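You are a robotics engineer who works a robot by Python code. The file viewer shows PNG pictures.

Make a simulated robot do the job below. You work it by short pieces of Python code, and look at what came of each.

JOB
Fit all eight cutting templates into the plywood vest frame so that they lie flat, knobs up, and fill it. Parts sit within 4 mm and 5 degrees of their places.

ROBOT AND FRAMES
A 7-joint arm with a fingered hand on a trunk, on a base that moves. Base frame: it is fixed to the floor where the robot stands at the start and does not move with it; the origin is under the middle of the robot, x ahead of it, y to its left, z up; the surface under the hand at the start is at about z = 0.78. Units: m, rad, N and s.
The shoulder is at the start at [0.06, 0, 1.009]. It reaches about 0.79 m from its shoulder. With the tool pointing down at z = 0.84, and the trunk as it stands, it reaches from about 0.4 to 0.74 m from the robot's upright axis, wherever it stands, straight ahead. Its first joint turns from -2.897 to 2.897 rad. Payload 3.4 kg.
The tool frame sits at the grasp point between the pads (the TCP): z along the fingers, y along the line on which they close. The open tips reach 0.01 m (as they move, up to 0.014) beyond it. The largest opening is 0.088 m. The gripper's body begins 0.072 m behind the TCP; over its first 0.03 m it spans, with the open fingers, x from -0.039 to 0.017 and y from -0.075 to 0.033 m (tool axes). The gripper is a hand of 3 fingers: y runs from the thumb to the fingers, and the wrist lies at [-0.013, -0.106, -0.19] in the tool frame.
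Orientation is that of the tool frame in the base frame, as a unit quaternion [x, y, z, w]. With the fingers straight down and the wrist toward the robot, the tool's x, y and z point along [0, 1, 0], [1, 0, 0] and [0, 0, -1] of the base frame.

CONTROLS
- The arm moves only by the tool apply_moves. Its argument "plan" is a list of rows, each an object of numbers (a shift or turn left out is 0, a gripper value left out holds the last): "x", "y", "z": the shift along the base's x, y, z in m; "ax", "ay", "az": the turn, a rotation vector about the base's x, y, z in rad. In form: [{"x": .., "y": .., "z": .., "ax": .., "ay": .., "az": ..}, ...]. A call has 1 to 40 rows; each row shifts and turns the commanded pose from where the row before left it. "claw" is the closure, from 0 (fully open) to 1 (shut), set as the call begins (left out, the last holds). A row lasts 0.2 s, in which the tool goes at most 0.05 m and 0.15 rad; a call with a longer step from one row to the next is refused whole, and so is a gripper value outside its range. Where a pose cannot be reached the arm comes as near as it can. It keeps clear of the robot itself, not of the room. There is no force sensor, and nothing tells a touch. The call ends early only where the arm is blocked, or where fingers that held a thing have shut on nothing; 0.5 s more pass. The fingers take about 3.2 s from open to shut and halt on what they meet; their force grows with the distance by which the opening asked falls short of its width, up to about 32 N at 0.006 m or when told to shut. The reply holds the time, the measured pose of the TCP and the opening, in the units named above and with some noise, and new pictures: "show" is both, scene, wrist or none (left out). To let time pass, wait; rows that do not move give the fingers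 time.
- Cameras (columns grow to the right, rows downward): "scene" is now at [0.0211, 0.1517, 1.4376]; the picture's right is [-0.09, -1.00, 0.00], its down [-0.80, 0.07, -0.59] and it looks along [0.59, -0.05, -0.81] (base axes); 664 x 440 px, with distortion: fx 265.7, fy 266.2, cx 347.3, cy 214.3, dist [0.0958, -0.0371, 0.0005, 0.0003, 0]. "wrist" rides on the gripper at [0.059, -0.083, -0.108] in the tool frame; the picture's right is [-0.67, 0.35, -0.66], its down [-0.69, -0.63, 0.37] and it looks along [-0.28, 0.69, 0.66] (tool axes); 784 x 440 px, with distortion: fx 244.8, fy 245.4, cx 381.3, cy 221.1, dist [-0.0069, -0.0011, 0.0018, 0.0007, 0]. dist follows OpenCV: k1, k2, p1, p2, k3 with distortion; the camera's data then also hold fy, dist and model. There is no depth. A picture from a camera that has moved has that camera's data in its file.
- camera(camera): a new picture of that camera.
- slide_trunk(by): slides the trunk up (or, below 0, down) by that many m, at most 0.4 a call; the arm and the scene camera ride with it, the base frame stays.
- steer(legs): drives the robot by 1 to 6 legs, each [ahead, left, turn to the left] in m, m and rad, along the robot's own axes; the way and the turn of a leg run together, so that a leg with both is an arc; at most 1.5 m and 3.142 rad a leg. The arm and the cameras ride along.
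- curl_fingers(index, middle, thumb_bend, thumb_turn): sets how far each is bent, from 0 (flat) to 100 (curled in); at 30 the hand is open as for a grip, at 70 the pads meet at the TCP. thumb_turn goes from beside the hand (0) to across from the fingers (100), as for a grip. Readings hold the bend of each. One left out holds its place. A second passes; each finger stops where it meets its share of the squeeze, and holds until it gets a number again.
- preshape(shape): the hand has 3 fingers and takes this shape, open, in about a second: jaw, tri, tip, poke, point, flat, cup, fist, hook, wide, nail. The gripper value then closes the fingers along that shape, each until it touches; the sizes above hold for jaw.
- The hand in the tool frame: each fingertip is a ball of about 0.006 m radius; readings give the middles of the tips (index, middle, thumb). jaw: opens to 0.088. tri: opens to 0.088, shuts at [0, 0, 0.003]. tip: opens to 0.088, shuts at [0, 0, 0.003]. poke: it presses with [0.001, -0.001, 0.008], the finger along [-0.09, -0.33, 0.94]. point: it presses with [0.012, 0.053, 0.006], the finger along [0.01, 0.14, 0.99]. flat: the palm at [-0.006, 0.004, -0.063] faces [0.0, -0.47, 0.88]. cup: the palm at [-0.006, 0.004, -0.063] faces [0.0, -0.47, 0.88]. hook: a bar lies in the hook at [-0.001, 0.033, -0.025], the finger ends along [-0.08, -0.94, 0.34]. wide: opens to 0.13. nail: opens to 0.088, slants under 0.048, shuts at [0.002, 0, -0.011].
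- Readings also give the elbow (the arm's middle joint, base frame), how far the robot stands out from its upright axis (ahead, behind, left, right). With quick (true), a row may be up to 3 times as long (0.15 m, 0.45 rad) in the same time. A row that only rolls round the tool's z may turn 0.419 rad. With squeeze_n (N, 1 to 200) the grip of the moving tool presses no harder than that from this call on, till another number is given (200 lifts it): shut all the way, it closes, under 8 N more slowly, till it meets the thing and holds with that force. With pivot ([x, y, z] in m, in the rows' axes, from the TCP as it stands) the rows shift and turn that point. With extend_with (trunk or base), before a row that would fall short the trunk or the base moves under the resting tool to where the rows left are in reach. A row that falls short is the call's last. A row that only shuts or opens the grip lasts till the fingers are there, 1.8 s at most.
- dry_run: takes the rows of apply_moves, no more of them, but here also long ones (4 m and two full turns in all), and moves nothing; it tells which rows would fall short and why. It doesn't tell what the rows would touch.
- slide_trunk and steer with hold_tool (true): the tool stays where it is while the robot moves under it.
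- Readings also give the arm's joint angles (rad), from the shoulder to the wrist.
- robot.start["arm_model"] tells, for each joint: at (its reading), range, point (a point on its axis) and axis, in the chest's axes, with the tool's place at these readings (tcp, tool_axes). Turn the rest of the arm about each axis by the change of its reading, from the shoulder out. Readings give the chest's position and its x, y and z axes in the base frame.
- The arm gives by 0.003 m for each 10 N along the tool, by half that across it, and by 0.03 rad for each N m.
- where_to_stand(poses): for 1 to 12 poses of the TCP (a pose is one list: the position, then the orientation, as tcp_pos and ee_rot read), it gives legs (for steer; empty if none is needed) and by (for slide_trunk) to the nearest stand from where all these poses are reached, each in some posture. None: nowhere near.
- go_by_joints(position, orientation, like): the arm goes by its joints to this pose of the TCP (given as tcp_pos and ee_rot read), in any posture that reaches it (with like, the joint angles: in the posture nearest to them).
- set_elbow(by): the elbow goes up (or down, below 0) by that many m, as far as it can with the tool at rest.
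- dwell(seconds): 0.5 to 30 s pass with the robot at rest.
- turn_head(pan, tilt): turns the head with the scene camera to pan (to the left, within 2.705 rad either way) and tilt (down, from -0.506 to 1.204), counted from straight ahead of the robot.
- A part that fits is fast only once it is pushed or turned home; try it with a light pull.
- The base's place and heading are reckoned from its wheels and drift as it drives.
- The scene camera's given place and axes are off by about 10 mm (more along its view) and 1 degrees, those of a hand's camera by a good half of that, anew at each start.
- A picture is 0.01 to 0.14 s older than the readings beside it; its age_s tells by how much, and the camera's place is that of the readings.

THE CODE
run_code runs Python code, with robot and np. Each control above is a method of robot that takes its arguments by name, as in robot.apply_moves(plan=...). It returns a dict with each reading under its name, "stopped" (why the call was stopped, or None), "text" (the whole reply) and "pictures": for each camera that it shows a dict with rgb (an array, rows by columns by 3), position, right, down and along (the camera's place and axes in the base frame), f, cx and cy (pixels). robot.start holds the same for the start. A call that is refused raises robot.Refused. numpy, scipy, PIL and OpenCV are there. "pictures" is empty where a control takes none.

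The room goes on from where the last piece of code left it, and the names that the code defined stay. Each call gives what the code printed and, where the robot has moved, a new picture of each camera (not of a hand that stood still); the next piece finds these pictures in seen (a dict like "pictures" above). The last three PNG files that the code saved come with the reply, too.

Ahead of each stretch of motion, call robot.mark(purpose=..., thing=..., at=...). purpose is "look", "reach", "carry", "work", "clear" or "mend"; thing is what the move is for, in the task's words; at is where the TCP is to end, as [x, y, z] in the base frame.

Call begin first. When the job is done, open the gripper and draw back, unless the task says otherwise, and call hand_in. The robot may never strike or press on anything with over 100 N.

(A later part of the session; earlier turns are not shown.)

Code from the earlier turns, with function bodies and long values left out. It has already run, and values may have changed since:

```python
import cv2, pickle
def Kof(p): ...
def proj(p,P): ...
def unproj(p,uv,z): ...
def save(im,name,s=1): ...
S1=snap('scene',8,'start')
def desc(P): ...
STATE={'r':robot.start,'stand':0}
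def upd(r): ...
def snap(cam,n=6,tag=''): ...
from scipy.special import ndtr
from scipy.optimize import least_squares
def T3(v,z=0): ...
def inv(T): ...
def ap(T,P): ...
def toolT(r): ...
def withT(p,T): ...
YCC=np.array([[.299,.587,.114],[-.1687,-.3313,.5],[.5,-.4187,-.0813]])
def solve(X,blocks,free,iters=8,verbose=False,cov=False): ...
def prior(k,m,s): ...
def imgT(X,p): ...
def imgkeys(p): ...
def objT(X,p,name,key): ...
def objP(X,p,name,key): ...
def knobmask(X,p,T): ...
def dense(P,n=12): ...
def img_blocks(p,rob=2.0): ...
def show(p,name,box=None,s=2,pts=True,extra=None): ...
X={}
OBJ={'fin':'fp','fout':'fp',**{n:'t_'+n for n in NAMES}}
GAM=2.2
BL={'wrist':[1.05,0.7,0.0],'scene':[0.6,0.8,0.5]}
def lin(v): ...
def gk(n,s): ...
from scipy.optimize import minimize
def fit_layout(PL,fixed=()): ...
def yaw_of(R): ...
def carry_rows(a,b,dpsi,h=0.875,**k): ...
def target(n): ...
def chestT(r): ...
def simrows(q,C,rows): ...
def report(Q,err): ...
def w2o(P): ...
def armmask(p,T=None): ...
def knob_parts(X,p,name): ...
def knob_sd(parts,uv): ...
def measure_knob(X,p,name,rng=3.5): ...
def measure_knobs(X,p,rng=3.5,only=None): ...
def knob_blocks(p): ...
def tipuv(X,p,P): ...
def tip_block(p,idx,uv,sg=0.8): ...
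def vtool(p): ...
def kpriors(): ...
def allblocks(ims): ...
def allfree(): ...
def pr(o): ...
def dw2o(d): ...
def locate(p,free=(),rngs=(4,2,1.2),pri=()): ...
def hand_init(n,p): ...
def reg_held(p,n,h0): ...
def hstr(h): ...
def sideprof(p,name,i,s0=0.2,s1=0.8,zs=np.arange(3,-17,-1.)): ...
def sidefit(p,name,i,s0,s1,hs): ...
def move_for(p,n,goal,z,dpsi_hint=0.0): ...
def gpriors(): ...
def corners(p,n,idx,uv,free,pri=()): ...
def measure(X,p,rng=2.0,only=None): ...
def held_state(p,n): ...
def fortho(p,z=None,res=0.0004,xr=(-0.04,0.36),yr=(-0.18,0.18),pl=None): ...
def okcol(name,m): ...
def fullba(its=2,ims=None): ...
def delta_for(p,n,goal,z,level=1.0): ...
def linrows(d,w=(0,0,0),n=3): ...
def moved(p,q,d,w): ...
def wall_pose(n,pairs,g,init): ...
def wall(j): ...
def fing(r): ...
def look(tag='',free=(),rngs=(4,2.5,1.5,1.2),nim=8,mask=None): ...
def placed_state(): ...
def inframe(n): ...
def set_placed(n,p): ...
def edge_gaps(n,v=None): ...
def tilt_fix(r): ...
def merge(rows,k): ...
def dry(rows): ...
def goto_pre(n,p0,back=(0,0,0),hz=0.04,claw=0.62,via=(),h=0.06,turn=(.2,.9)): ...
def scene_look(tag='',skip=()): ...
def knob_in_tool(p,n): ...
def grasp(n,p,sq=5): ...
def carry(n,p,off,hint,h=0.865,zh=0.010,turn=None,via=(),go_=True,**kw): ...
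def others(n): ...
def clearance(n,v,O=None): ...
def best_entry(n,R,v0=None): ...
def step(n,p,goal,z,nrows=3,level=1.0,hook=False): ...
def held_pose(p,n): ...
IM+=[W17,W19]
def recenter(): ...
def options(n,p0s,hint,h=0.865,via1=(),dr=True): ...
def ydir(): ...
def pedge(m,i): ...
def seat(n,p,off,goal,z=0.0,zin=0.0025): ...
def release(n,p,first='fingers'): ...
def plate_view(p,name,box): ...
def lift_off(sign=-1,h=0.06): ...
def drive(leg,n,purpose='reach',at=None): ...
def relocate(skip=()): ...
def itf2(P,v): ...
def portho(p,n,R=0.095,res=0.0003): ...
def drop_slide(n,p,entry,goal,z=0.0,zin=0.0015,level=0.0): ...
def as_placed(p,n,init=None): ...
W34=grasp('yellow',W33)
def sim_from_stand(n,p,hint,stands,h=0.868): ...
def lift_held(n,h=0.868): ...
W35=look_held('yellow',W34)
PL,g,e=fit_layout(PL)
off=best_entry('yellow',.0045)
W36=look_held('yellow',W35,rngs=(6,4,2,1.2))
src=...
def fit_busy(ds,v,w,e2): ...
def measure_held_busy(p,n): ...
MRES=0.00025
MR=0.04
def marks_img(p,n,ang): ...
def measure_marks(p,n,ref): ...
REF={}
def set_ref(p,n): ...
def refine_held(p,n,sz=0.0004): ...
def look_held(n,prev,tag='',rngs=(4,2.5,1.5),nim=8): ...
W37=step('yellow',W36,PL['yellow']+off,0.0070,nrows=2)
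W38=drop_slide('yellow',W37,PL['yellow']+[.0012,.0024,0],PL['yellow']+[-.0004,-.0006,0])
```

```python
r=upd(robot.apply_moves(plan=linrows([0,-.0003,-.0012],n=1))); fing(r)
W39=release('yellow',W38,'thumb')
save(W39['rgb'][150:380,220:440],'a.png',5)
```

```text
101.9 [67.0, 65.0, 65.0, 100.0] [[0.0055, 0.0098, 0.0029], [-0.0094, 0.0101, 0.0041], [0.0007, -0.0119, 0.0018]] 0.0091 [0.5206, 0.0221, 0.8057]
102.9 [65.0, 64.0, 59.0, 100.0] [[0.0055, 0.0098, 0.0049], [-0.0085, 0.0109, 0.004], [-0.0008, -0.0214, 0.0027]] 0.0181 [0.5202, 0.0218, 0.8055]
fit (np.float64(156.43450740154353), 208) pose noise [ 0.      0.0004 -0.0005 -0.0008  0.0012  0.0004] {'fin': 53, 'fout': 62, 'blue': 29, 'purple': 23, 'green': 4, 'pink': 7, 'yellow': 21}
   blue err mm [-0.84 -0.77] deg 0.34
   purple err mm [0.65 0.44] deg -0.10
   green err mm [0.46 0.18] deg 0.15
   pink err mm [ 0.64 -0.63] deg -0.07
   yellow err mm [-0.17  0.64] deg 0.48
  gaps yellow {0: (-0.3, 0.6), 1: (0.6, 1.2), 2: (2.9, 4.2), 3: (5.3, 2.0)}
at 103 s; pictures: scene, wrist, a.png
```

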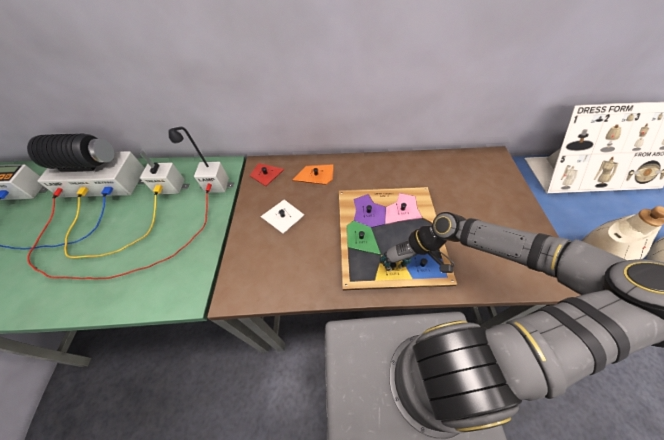

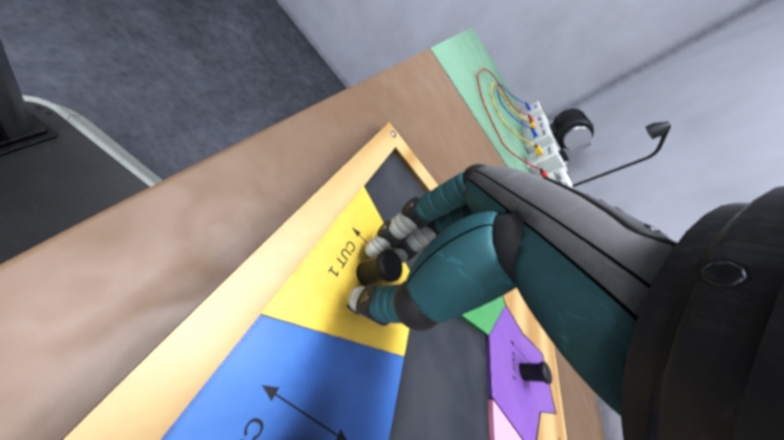

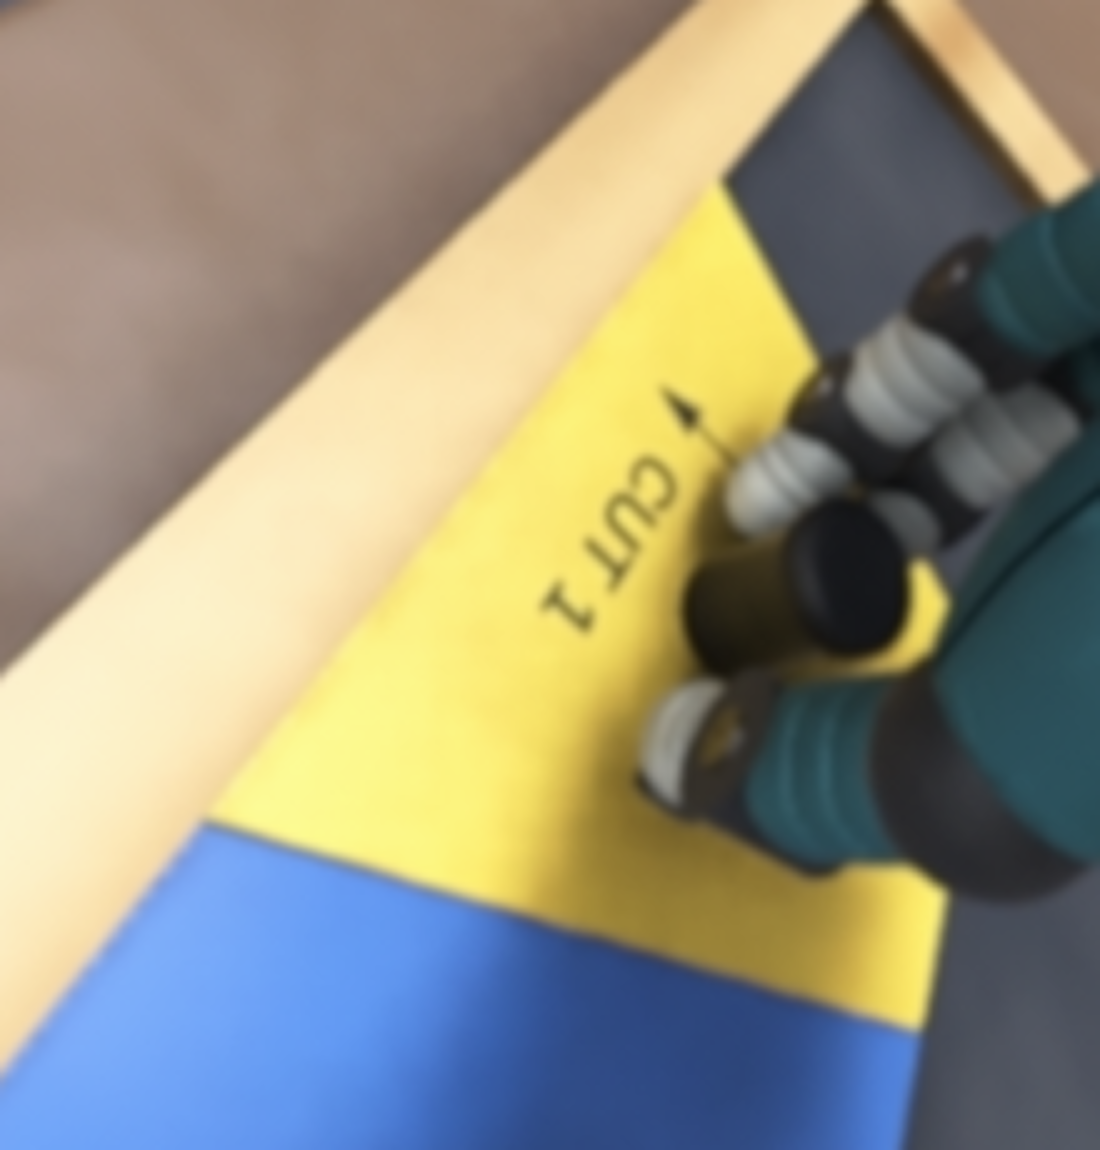

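```python
lift_off(+1)
kp=OBJ['yellow']; W40=look('above yellow',[kp]); IM.append(W40); S40=scene_look('above yellow')
qs=withT(S1,imgT(X,S1)); print('leg foot',unproj(qs,[[278,304],[270,307]],0.0))
qs=withT(S40,imgT(X,S40)); print('leg foot',unproj(qs,[[284,346],[276,349]],0.0)); print(STATE['r']['stands out'])
r=STATE['r']; cur=np.array(r['tcp_pos']); psi=np.degrees(yaw_of(toolT(r)[:3,:3]))
for s in [(0.36,0.14),(0.37,0.16)]:
  for p0 in (-45,-25,0,20):
    C=chestT(r); sh=np.r_[np.array(s)-C[:2,3],0]; C[:3,3]+=sh
    a=np.r_[X['t_orange'][:2],.80]; b=np.r_[target('orange')[:2,3],.806]; c=np.r_[X['t_red'][:2],.80]
    Q,e,W=simrows(r['joint angles'],C,carry_rows(cur+sh,a,np.radians(p0-psi),h=.865)); print(s,p0); report(Q,e)
    Q,e,W=simrows(Q[-1],C,carry_rows(a,b,np.radians(102),h=.868)); report(Q,e)
    Q,e,W=simrows(Q[-1],C,carry_rows(b,c,np.radians(5-p0-102),h=.868)); report(Q,e)
show(W40,'a.png',(0,0,640,440),2.2)
```

```text
106.1 [55.0, 55.0, 54.0, 100.0] [[0.0053, 0.0235, 0.0026], [-0.0092, 0.0225, 0.0029], [0.0002, -0.0238, 0.0028]] 0.0334 [0.5222, 0.0225, 0.8647]
fit (np.float64(141.42924789535323), 208) pose noise [-0.0007  0.0004 -0.0009 -0.0014  0.003   0.0003] {'fin': 51, 'fout': 54, 'blue': 35, 'orange': 8, 'purple': 22, 'pink': 9, 'yellow': 20}
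scene (np.float64(36.356813749520555), 120) [ 0.     -0.0002  0.0005  0.0004  0.0008  0.0005]
leg foot [[0.4899 0.4798 0.    ]
 [0.4785 0.5196 0.    ]]
leg foot [[0.4888 0.4802 0.    ]
 [0.4792 0.5195 0.    ]]
[0.402, 0.273, 0.26, 0.321]
(0.36, 0.14) -45
 end [-1.09  1.47 -1.1   1.47  0.88  0.59  0.84] margin [1.35 0.59 1.31 0.33 1.83 1.17 1.66] min|q6| 0.04 maxstep 0.33 err 0.0000 n 23
 end [ 1.15  0.79  0.04  1.95 -2.46 -0.9   0.46] margin [1.71 0.59 1.44 0.16 0.39 1.05 2.17] min|q6| 0.10 maxstep 0.48 err 0.0000 n 21
 end [-0.83  1.22 -0.44  1.17  0.06  0.26  0.64] margin [1.71 0.84 2.08 0.19 0.39 1.05 2.31] min|q6| 0.04 maxstep 0.36 err 0.0000 n 23
(0.36, 0.14) -25
 end [-0.92  1.18 -0.79  1.62  0.79  0.2   0.36] margin [1.35 0.83 1.31 0.35 2.07 1.17 1.66] min|q6| 0.00 maxstep 0.27 err 0.0000 n 21
 end [ 1.97  1.42  1.13  1.83 -0.82  1.18 -1.83] margin [0.82 0.64 1.26 0.27 1.87 0.77 1.17] min|q6| 0.05 maxstep 0.40 err 0.0000 n 21
 end [-0.94  1.28 -0.64  1.17  0.59  0.29  0.27] margin [0.85 0.64 1.34 0.27 2.04 0.8  1.17] min|q6| 0.01 maxstep 0.33 err 0.0000 n 23
(0.36, 0.14) 0
 end [-0.38  0.92 -0.21  1.71  0.23 -0.1   0.07] margin [1.35 0.83 1.31 0.35 2.1  1.17 1.66] min|q6| 0.02 maxstep 0.26 err 0.0000 n 18
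 end [ 1.73  1.29  0.99  1.73 -0.71  1.3  -2.21] margin [1.05 0.77 1.35 0.43 2.15 0.65 0.79] min|q6| 0.02 maxstep 0.38 err 0.0000 n 21
 end [-0.99  1.32 -0.74  1.17  0.8   0.32  0.14] margin [1.1  0.74 1.49 0.37 2.03 0.68 0.79] min|q6| 0.03 maxstep 0.38 err 0.0000 n 23
(0.36, 0.14) 20
 end [ 0.06  0.94  0.22  1.68 -0.25 -0.09 -0.08] margin [1.35 0.83 1.31 0.35 2.1  1.17 1.66] min|q6| 0.02 maxstep 0.22 err 0.0000 n 15
 end [ 1.57  1.22  0.9   1.69 -0.71  1.37 -2.47] margin [1.21 0.84 1.39 0.58 2.15 0.56 0.53] min|q6| 0.03 maxstep 0.29 err 0.0000 n 21
 end [-1.    1.34 -0.77  1.17  0.88  0.34  0.1 ] margin [1.27 0.72 1.6  0.45 1.94 0.61 0.52] min|q6| 0.01 maxstep 0.43 err 0.0000 n 24
(0.37, 0.16) -45
 end [-1.1   1.45 -1.1   1.56  0.96  0.55  0.73] margin [1.35 0.61 1.31 0.32 1.75 1.17 1.66] min|q6| 0.04 maxstep 0.38 err 0.0000 n 23
 end [ 1.23  0.82  0.07  1.88 -2.53 -0.93  0.49] margin [1.64 0.61 1.44 0.16 0.32 1.02 2.26] min|q6| 0.05 maxstep 0.51 err 0.0000 n 21
 end [-0.84  1.16 -0.46  1.31  0.15  0.18  0.54] margin [1.64 0.9  2.04 0.18 0.32 1.02 2.3 ] min|q6| 0.00 maxstep 0.39 err 0.0000 n 23
(0.37, 0.16) -25
 end [-0.88  1.12 -0.74  1.7   0.87  0.13  0.21] margin [1.35 0.83 1.31 0.35 1.99 1.17 1.66] min|q6| 0.04 maxstep 0.28 err 0.0000 n 20
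 end [ 1.98  1.41  1.12  1.77 -0.8   1.22 -1.9 ] margin [0.81 0.65 1.27 0.26 1.9  0.73 1.11] min|q6| 0.00 maxstep 0.43 err 0.0000 n 21
 end [-0.95  1.22 -0.63  1.31  0.74  0.23  0.09] margin [0.85 0.65 1.36 0.26 2.07 0.76 1.11] min|q6| 0.01 maxstep 0.34 err 0.0000 n 23
(0.37, 0.16) 0
 end [-0.29  0.89 -0.14  1.77  0.22 -0.15  0.01] margin [1.35 0.83 1.31 0.35 2.1  1.17 1.66] min|q6| 0.01 maxstep 0.27 err 0.0000 n 17
 end [ 1.75  1.3   0.99  1.67 -0.72  1.34 -2.26] margin [1.03 0.76 1.34 0.41 2.15 0.61 0.74] min|q6| 0.02 maxstep 0.39 err 0.0000 n 21
 end [-0.99  1.25 -0.71  1.31  0.93  0.26 -0.04] margin [1.08 0.76 1.51 0.35 1.92 0.64 0.74] min|q6| 0.02 maxstep 0.40 err 0.0000 n 23
(0.37, 0.16) 20
 end [ 0.15  0.92  0.26  1.74 -0.26 -0.11 -0.13] margin [1.35 0.83 1.31 0.35 2.1  1.17 1.66] min|q6| 0.01 maxstep 0.21 err 0.0000 n 15
 end [ 1.59  1.22  0.89  1.65 -0.73  1.4  -2.52] margin [1.19 0.84 1.39 0.56 2.13 0.53 0.48] min|q6| 0.02 maxstep 0.29 err 0.0000 n 21
 end [-1.01  1.27 -0.74  1.31  1.01  0.28 -0.09] margin [1.25 0.79 1.61 0.42 1.8  0.57 0.47] min|q6| 0.01 maxstep 0.47 err 0.0000 n 24
at 106 s; pictures: scene, wrist, a.png
```

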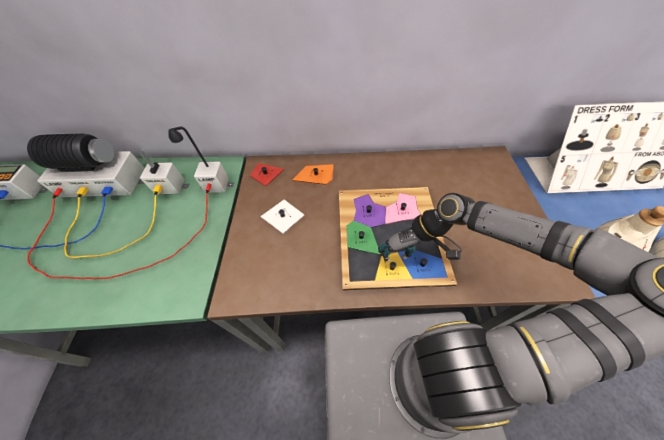

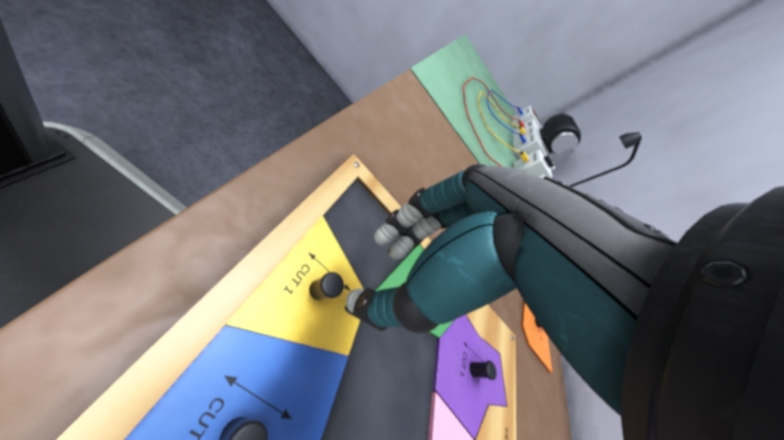

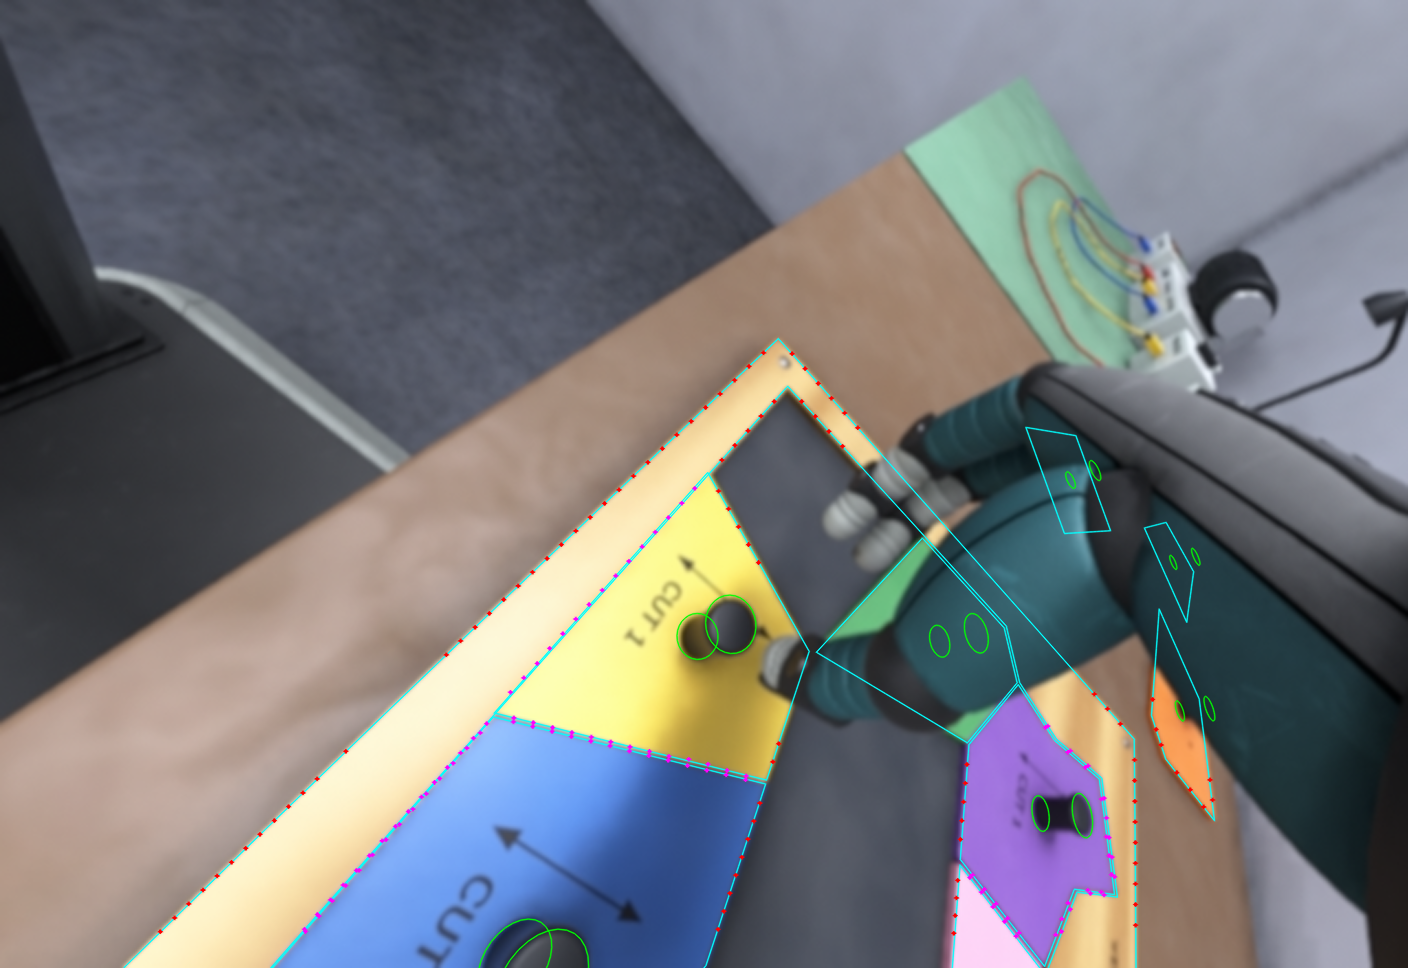

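```python
drive([0.185,0.115,0],'orange')
S41=relocate(); W41=look('after drive'); IM.append(W41)
r=goto_pre('orange',-15,h=0,turn=(0.0,.85))
W42=look('pre orange'); IM.append(W42); S42=scene_look('pre orange')
o=fullba(1,[W40,S40,W41,S41,W42,S42]); print(o[:2],X['st4'])
print(desc(X['orange'])); print(knob_in_tool(W42,'orange'))
PL,g,e=fit_layout(PL); print(g,e); placed_state()
show(W41,'a.png',(0,0,640,440),2.2);show(W42,'b.png',(0,0,640,440),2.2)
```

```text
{'clock': 107.9, 'tcp_pos': [0.7031, 0.1453, 0.866], 'ee_rot': [0.0, 1.0, -0.001, 0.0], 'grip_width': 0.0334, 'bend': [55.0, 55.0, 54.0, 100.0], 'fingertips': [[0.0053, 0.0235, 0.0026], [-0.0092, 0.0225, 0.0029], [0.0002, -0.0238, 0.0028]], 'joint angles': [1.511, 1.227, 1.258, 2.213, -0.759, 0.84, -1.342], 'elbow': [0.4698, -0.1011, 1.1842], 'robot x, y, heading': [0.3607, 0.1444, 0.01], 'chest position': [0.3586, 0.1437, 1.1087]} yaw 90.0
scene (np.float64(14.521044163455313), 75) [-0.0001  0.0029 -0.0084] {'fin': 11, 'fout': 10, 'white': 12, 'red': 8, 'orange': 10, 'purple': 4, 'green': 7, 'pink': 4}
fit (np.float64(67.33337208940452), 183) pose noise [ 0.0002 -0.0002 -0.0007 -0.001  -0.0013 -0.0006] {'fin': 35, 'fout': 34, 'white': 9, 'orange': 14, 'purple': 33, 'green': 52}
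 end [-0.8   0.96 -0.67  1.72  0.86  0.12 -0.05] margin [1.35 0.83 1.31 0.34 2.   1.17 1.66] min|q6| 0.03 maxstep 0.30 err 0.0000 n 19
every row is in reach
{'clock': 112.2, 'tcp_pos': [0.9283, 0.2436, 0.8413], 'ee_rot': [0.792, 0.61, 0.001, -0.001], 'grip_width': 0.0335, 'bend': [55.0, 55.0, 54.0, 100.0], 'fingertips': [[0.0053, 0.0235, 0.0026], [-0.0092, 0.0225, 0.0029], [0.0002, -0.0238, 0.0028]], 'joint angles': [-0.775, 0.935, -0.635, 1.724, 0.731, 0.105, 0.056], 'elbow': [0.595, 0.2863, 1.2438], 'robot x, y, heading': [0.3605, 0.1443, 0.01], 'chest position': [0.3599, 0.1452, 1.1096]} yaw -14.79
fit (np.float64(141.86518991550625), 94) pose noise [-0.001  -0.0008 -0.0005 -0.0007  0.0043 -0.0028] {'red': 40, 'orange': 48}
scene (np.float64(14.27066278774838), 62) [0.     0.0006 0.0006 0.0012 0.0002 0.0004]
(np.float64(1661.5353437786996), 7923) [ 0.0002  0.0026 -0.0081]
<0:66.2> 128.6 <1:128.7> 31.4 <2:134.4> 79.4 <3:83.6> 106.9 <4:127.1> 85.9
[-0.0001 -0.0009  0.0589]
0.0012068342243009213 0.1276359838044009
   blue err mm [-0.65 -0.83] deg -0.05
   purple err mm [0.66 0.41] deg -0.11
   green err mm [0.63 0.22] deg 0.07
   pink err mm [ 0.67 -0.54] deg -0.02
   yellow err mm [-0.74 -1.07] deg 0.12
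at 112 s; pictures: scene, wrist, a.png, b.png
```

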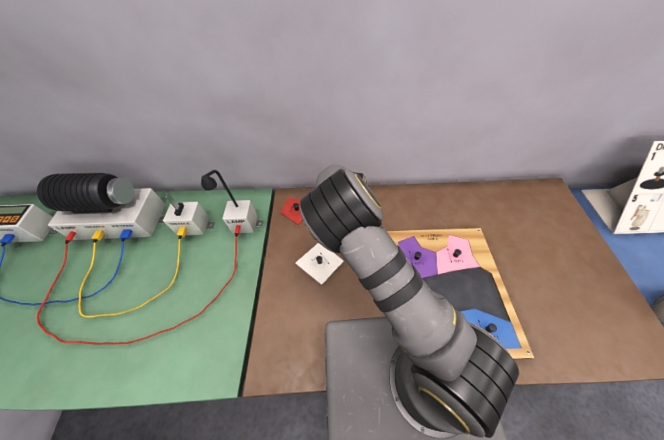

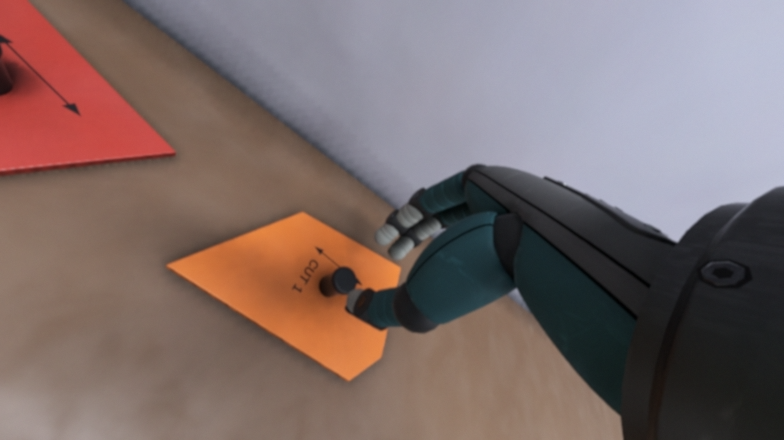

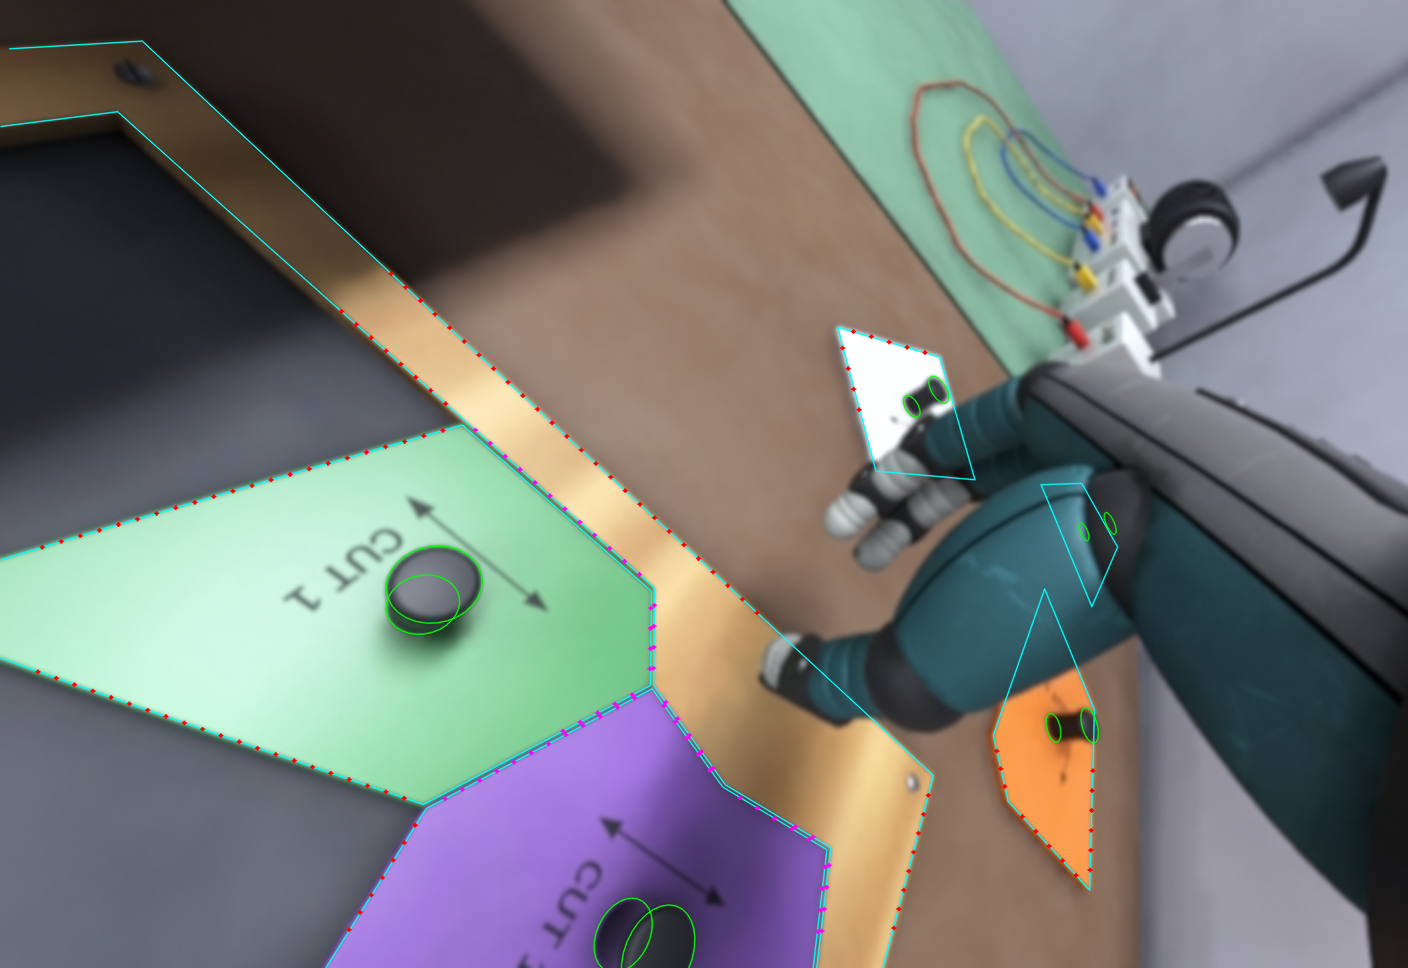

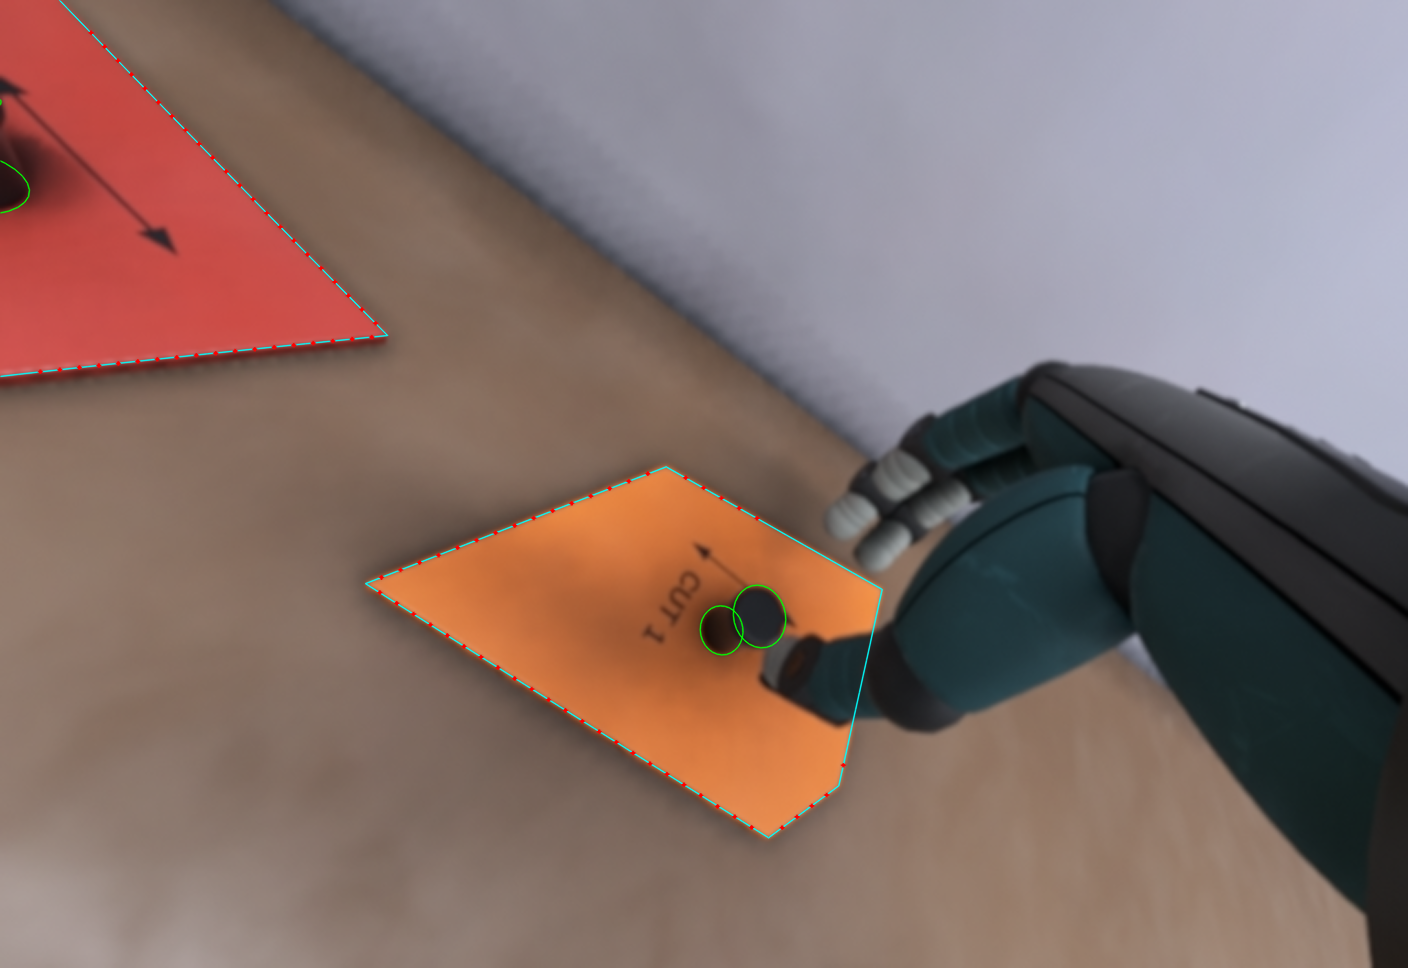

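```python
W43=grasp('orange',W42); set_ref(W43,'orange'); IM.append(W43)
o=fullba(1,[W42,W43]); PL,g,e=fit_layout(PL)
def best_pose(n):
    O=others(n); best=None
    for s in range(3):
        x0=np.zeros(3) if best is None else best.x
        o=minimize(lambda x:-1000*clearance(n,PL[n]+x*[.001,.001,.015],O),x0,method='Nelder-Mead',options=dict(initial_simplex=x0+np.r_[np.zeros((1,3)),np.eye(3)*.4*(-1)**s],xatol=.01,fatol=.002))
        if best is None or o.fun<best.fun: best=o
    print('best pose',best.x.round(2),'clear mm',round(-best.fun,2)); return PL[n]+best.x*[.001,.001,.015]
ent=best_pose('orange'); edge_gaps('orange',ent)
r=carry('orange',W43,ent-PL['orange'],102,h=0.868,zh=0.007)
W44=look_held('orange',W43,rngs=(6,4,2)); edge_gaps('orange',held_pose(W44,'orange'))
show(W44,'a.png',(0,0,640,440),2.2)
```

```text
descend [-0.0008  0.0007 -0.0404]
115.0 [66.0, 67.0, 65.0, 100.0] [[0.0054, 0.0093, 0.0046], [-0.0095, 0.0095, 0.003], [-0.0001, -0.0137, 0.0025]] 0.0084 [0.9276, 0.2448, 0.8007]
(np.float64(15.47859815597382), 100) before xyz [  0.   -0.5 -18.5] tilt [0. 0.] yaw 15.29
 hand: xyz [  0.23  -1.15 -17.63] tilt [-0.17 -0.15] yaw 15.70
 ref hand: xyz [  0.23  -1.15 -17.62] tilt [-0.15 -0.13] yaw 15.71
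best pose [ 0.21  0.79 -0.05] clear mm 1.38
  gaps orange {0: (2.2, 2.0), 1: (1.4, 1.4), 2: (1.8, 1.4), 3: (4.6, 5.4), 4: (1.4, 1.4)}
to [ 0.6272 -0.0872  0.8193] 100.13181302557699
 end [ 1.87  1.29  1.06  1.79 -0.68  1.21 -2.  ] margin [0.93 0.77 1.34 0.33 2.12 0.75 1.  ] min|q6| 0.01 maxstep 0.43 err 0.0000 n 20
every row is in reach
{'clock': 120.2, 'tcp_pos': [0.6267, -0.0871, 0.8171], 'ee_rot': [0.044, 0.999, 0.0, 0.001], 'grip_width': 0.0063, 'bend': [67.0, 67.0, 66.0, 100.0], 'fingertips': [[0.0044, 0.0089, 0.0044], [-0.0089, 0.0077, 0.0037], [0.001, -0.0136, 0.0033]], 'joint angles': [1.929, 1.391, 1.136, 1.794, -0.799, 1.264, -1.93], 'elbow': [0.3606, -0.1097, 1.1411], 'robot x, y, heading': [0.3605, 0.1443, 0.01], 'chest position': [0.3594, 0.1437, 1.1091]} yaw 84.96
fit 383 337 {'fin': 84, 'fout': 95, 'blue': 27, 'white': 9, 'red': 1, 'orange': 53, 'green': 17, 'pink': 7, 'yellow': 32}
 refined 262 340 marks [(np.float64(1.0), [-0.03, 0.03]), (np.float64(0.99), [0.01, 0.07]), (np.float64(0.99), [-0.07, 0.06])] edge res {0: (19, 0.06), 1: (4, 0.02), 2: (3, 0.11), 3: (5, 0.05), 4: (17, 0.08)}
 hand: xyz [ -0.5   -0.13 -17.96] tilt [1.11 0.56] yaw 13.31 sd xyz [0.03 0.02 0.05] tilt [0.08 0.09] yaw 0.05
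orange err mm [-1.92 -1.77] deg -2.74 z above floor 11.31 normal deg [1.13 0.59] corner z [13.4 10.9 10.3  9.6 11.8]
  gaps orange {0: (0.7, -2.5), 1: (-2.0, 0.4), 2: (2.0, 1.6), 3: (4.6, 4.9), 4: (1.0, -2.8)}
at 120 s; pictures: scene, wrist, a.png
```

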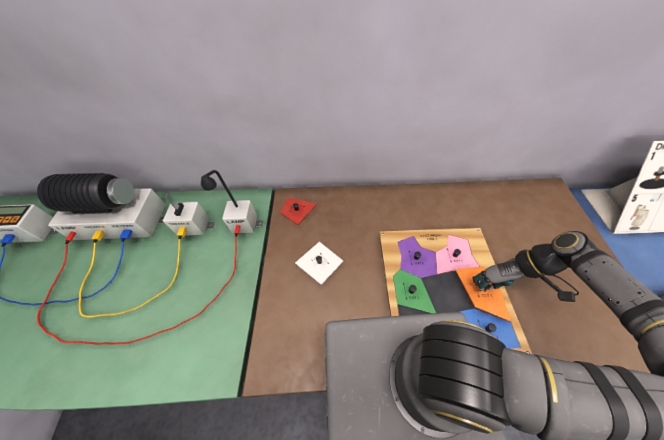

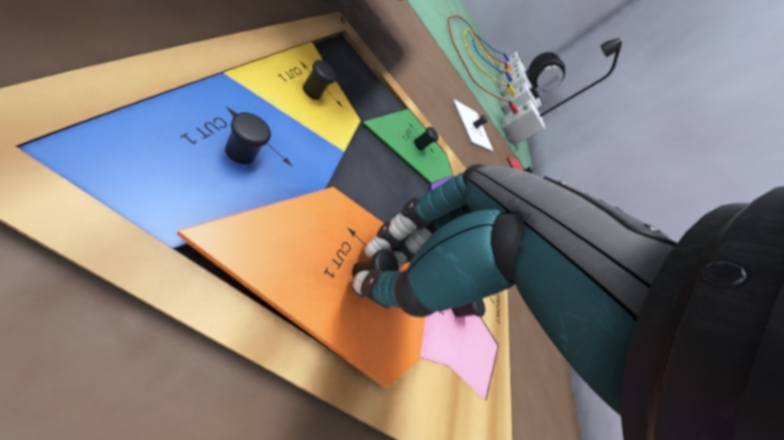

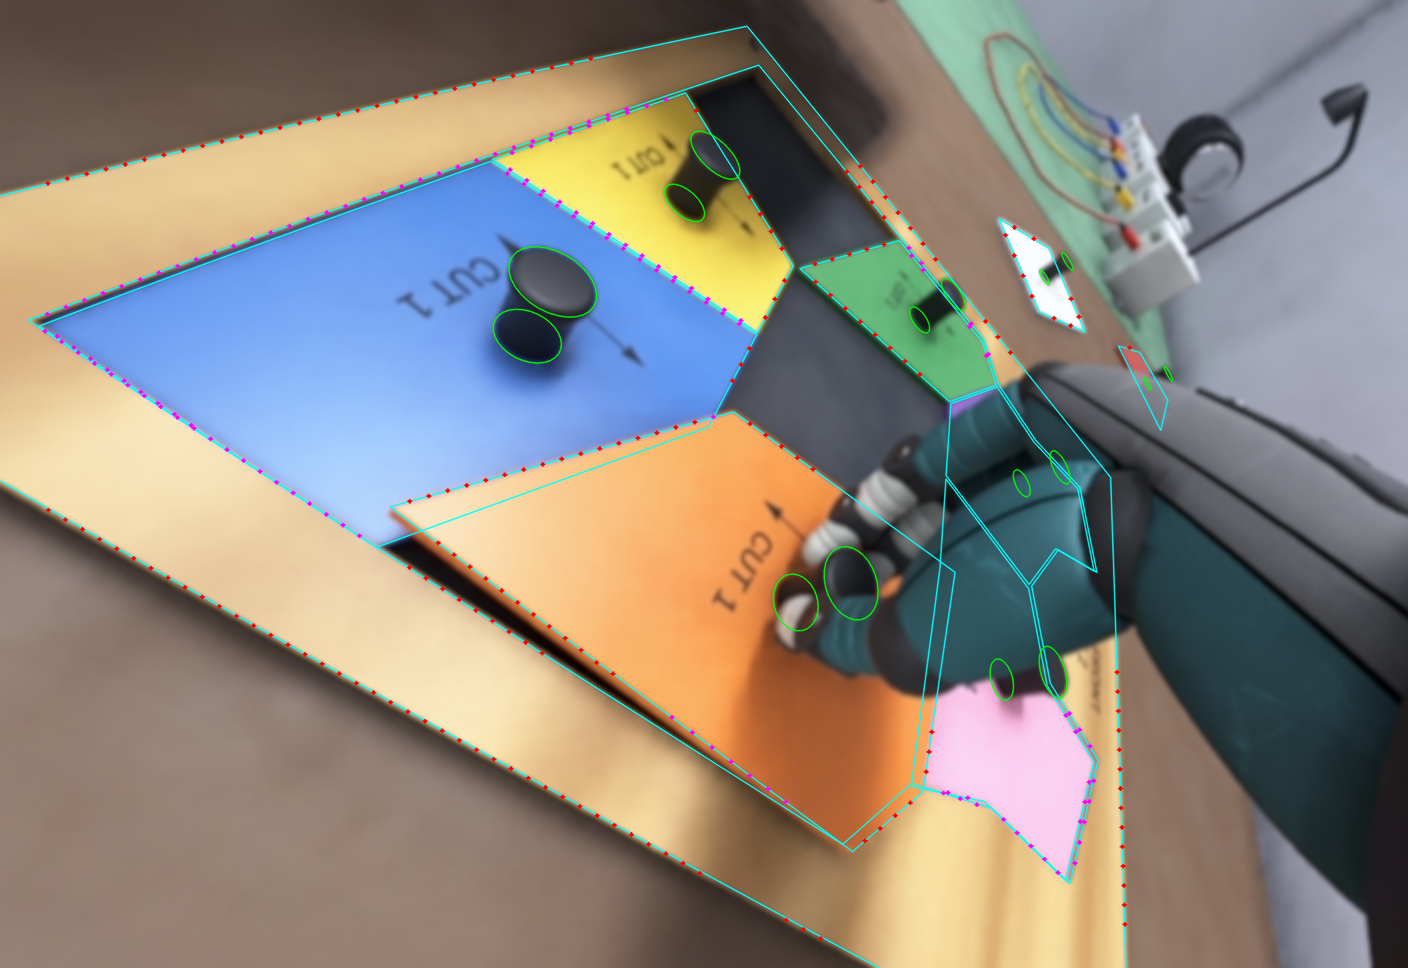

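```python
IM.append(W44); solve(X,allblocks(IM),allfree(),3); recenter(); PL,g,e=fit_layout(PL); placed_state()
ent=best_pose('orange'); held_state(W44,'orange')
W45=step('orange',W44,ent,0.0072,nrows=3); print('clearance',clearance('orange',held_pose(W45,'orange')))
save(W45['rgb'][150:420,150:470],'a.png',4)
```

```text
blue err mm [-0.69 -0.83] deg -0.14
   purple err mm [0.69 0.46] deg -0.15
   green err mm [0.63 0.26] deg 0.01
   pink err mm [ 0.62 -0.42] deg -0.09
   yellow err mm [-0.81 -0.96] deg 0.14
best pose [ 0.16  0.64 -0.09] clear mm 1.38
orange err mm [-1.89 -1.78] deg -2.78 z above floor 11.34 normal deg [1.14 0.59] corner z [13.4 10.9 10.3  9.6 11.9]
121.3 [67.0, 67.0, 66.0, 100.0] [[0.0044, 0.0089, 0.0044], [-0.0089, 0.0077, 0.0037], [0.001, -0.0136, 0.0033]] 0.0063 [0.6291, -0.0858, 0.8142]
fit 199 333 {'fin': 81, 'fout': 93, 'blue': 31, 'white': 9, 'orange': 55, 'green': 15, 'pink': 6, 'yellow': 31}
 refined 184 332 marks [(np.float64(1.0), [-0.01, 0.04]), (np.float64(0.99), [0.04, 0.11]), (np.float64(0.99), [-0.03, 0.12])] edge res {0: (25, 0.02), 1: (3, 0.05), 2: (3, 0.05), 3: (5, 0.06), 4: (13, -0.04)}
 hand: xyz [ -0.44  -0.07 -18.02] tilt [1.14 0.65] yaw 13.32 sd xyz [0.04 0.04 0.06] tilt [0.08 0.09] yaw 0.04
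orange err mm [1.13 1.17] deg 0.20 z above floor 8.23 normal deg [-0.    0.15] corner z [8.3 8.3 8.3 8.1 8.1]
 asked [ 1.73  2.18 -4.14] [ 0.59 -1.14  2.7 ] got [ 2.65  2.64 -3.05] [ 0.52 -1.19  2.98] read [ 2.4  1.3 -2.9]
  gaps orange {0: (2.2, 2.6), 1: (0.9, 1.3), 2: (0.7, 0.6), 3: (3.8, 6.2), 4: (2.0, 2.5)}
clearance 0.0005828387737116399
at 121 s; pictures: scene, wrist, a.png
```

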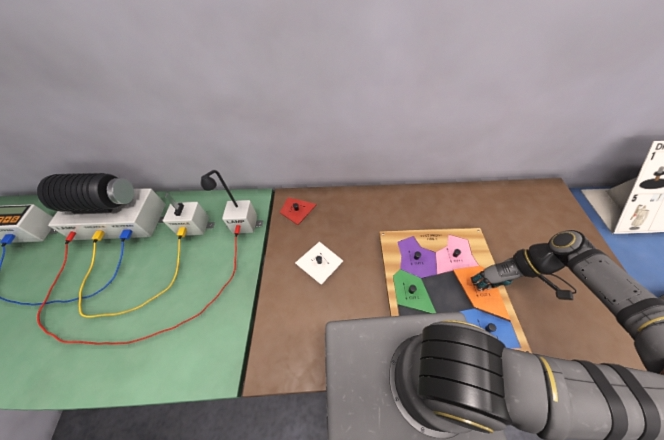

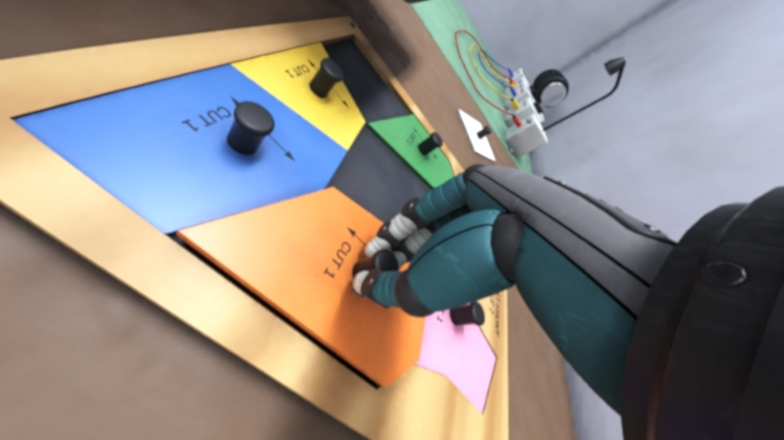

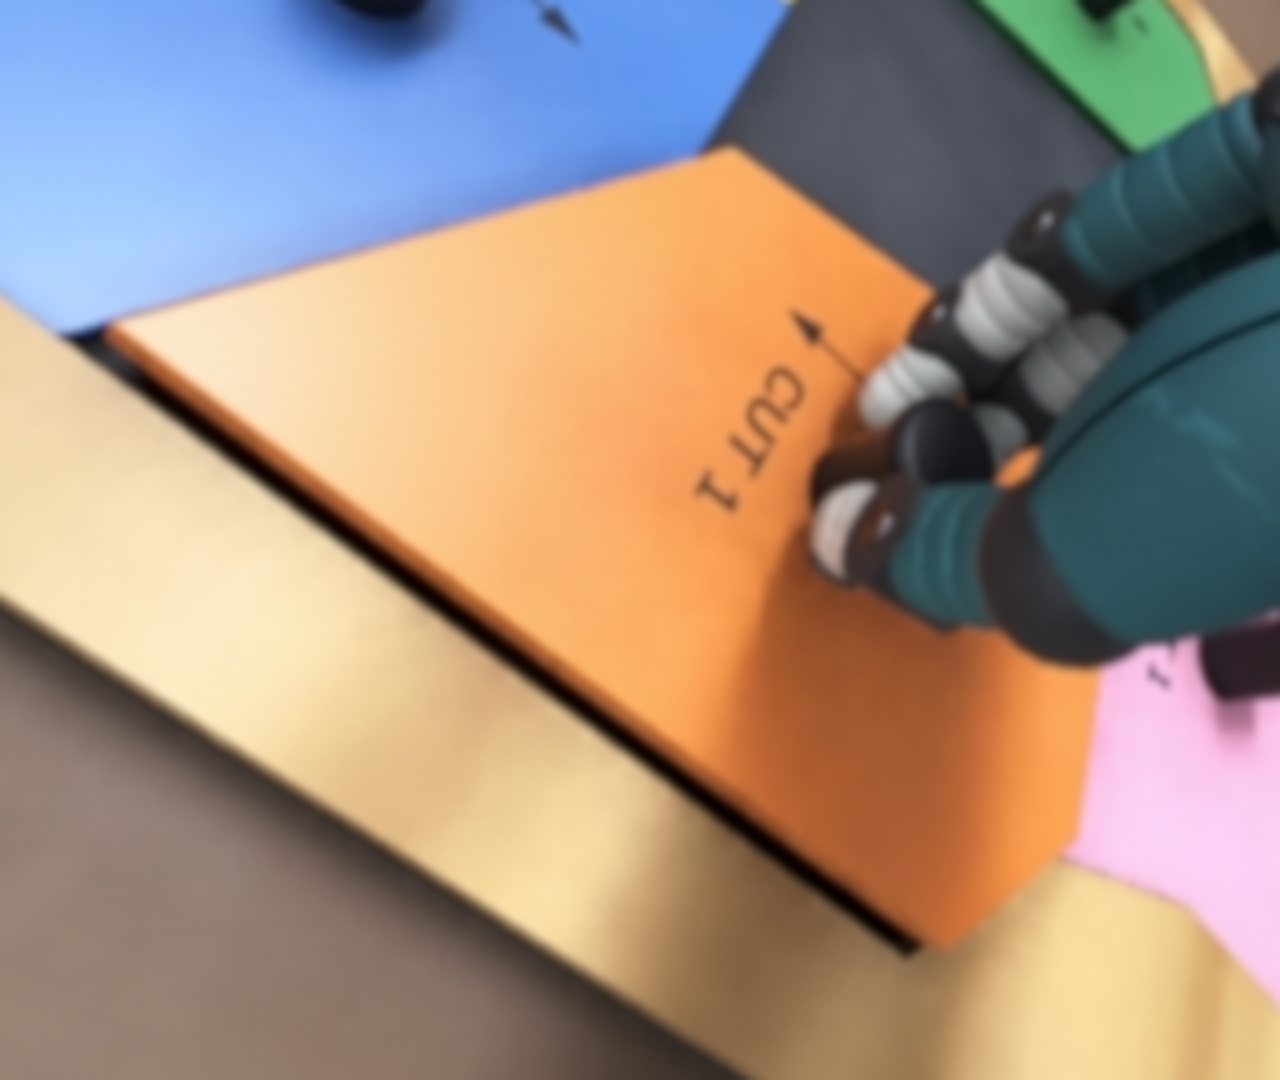

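```python
def sink(n,p,ent,z=0.0015,gain=0.8):
    d,w=delta_for(p,n,ent,z,0); d[:2]*=gain; w*=gain
    r=upd(robot.apply_moves(plan=linrows(d*[1,1,.15],w,1)+linrows(d*[0,0,.85],n=3))); fing(r)
    q=look_held(n,p); moved(p,q,d,w); edge_gaps(n,held_pose(q,n)); return q
W46=sink('orange',W45,ent)
save(W46['rgb'][150:420,150:470],'a.png',4)
```

```text
122.5 [67.0, 68.0, 65.0, 100.0] [[0.0044, 0.0089, 0.0044], [-0.0089, 0.0077, 0.0037], [0.001, -0.0136, 0.0033]] 0.007 [0.6284, -0.0867, 0.8085]
fit 211 314 {'fin': 79, 'fout': 94, 'blue': 31, 'white': 10, 'orange': 37, 'green': 16, 'pink': 6, 'yellow': 29}
 refined 202 324 marks [(np.float64(1.0), [0.04, 0.05]), (np.float64(0.99), [0.03, 0.12]), (np.float64(0.99), [-0.01, 0.11])] edge res {0: (17, -0.1), 1: (3, 0.4), 2: (2, 0.02), 3: (5, 0.08), 4: (14, 0.08)}
 hand: xyz [ -0.52  -0.54 -17.98] tilt [0.94 1.23] yaw 14.68 sd xyz [0.07 0.05 0.1 ] tilt [0.11 0.13] yaw 0.08
orange err mm [0.98 0.61] deg 1.10 z above floor 1.80 normal deg [-0.1   0.67] corner z [2.2 2.4 2.1 1.2 1.3]
 asked [-0.78 -0.4  -6.73] [ 0.    0.   -0.22] got [-0.59 -0.48 -6.48] [ 0.08  0.08 -0.44] read [-0.7 -0.9 -5.7]
  gaps orange {0: (0.4, 2.8), 1: (0.6, 1.1), 2: (0.5, 1.6), 3: (4.8, 5.3), 4: (2.0, 2.7)}
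at 123 s; pictures: scene, wrist, a.png
```

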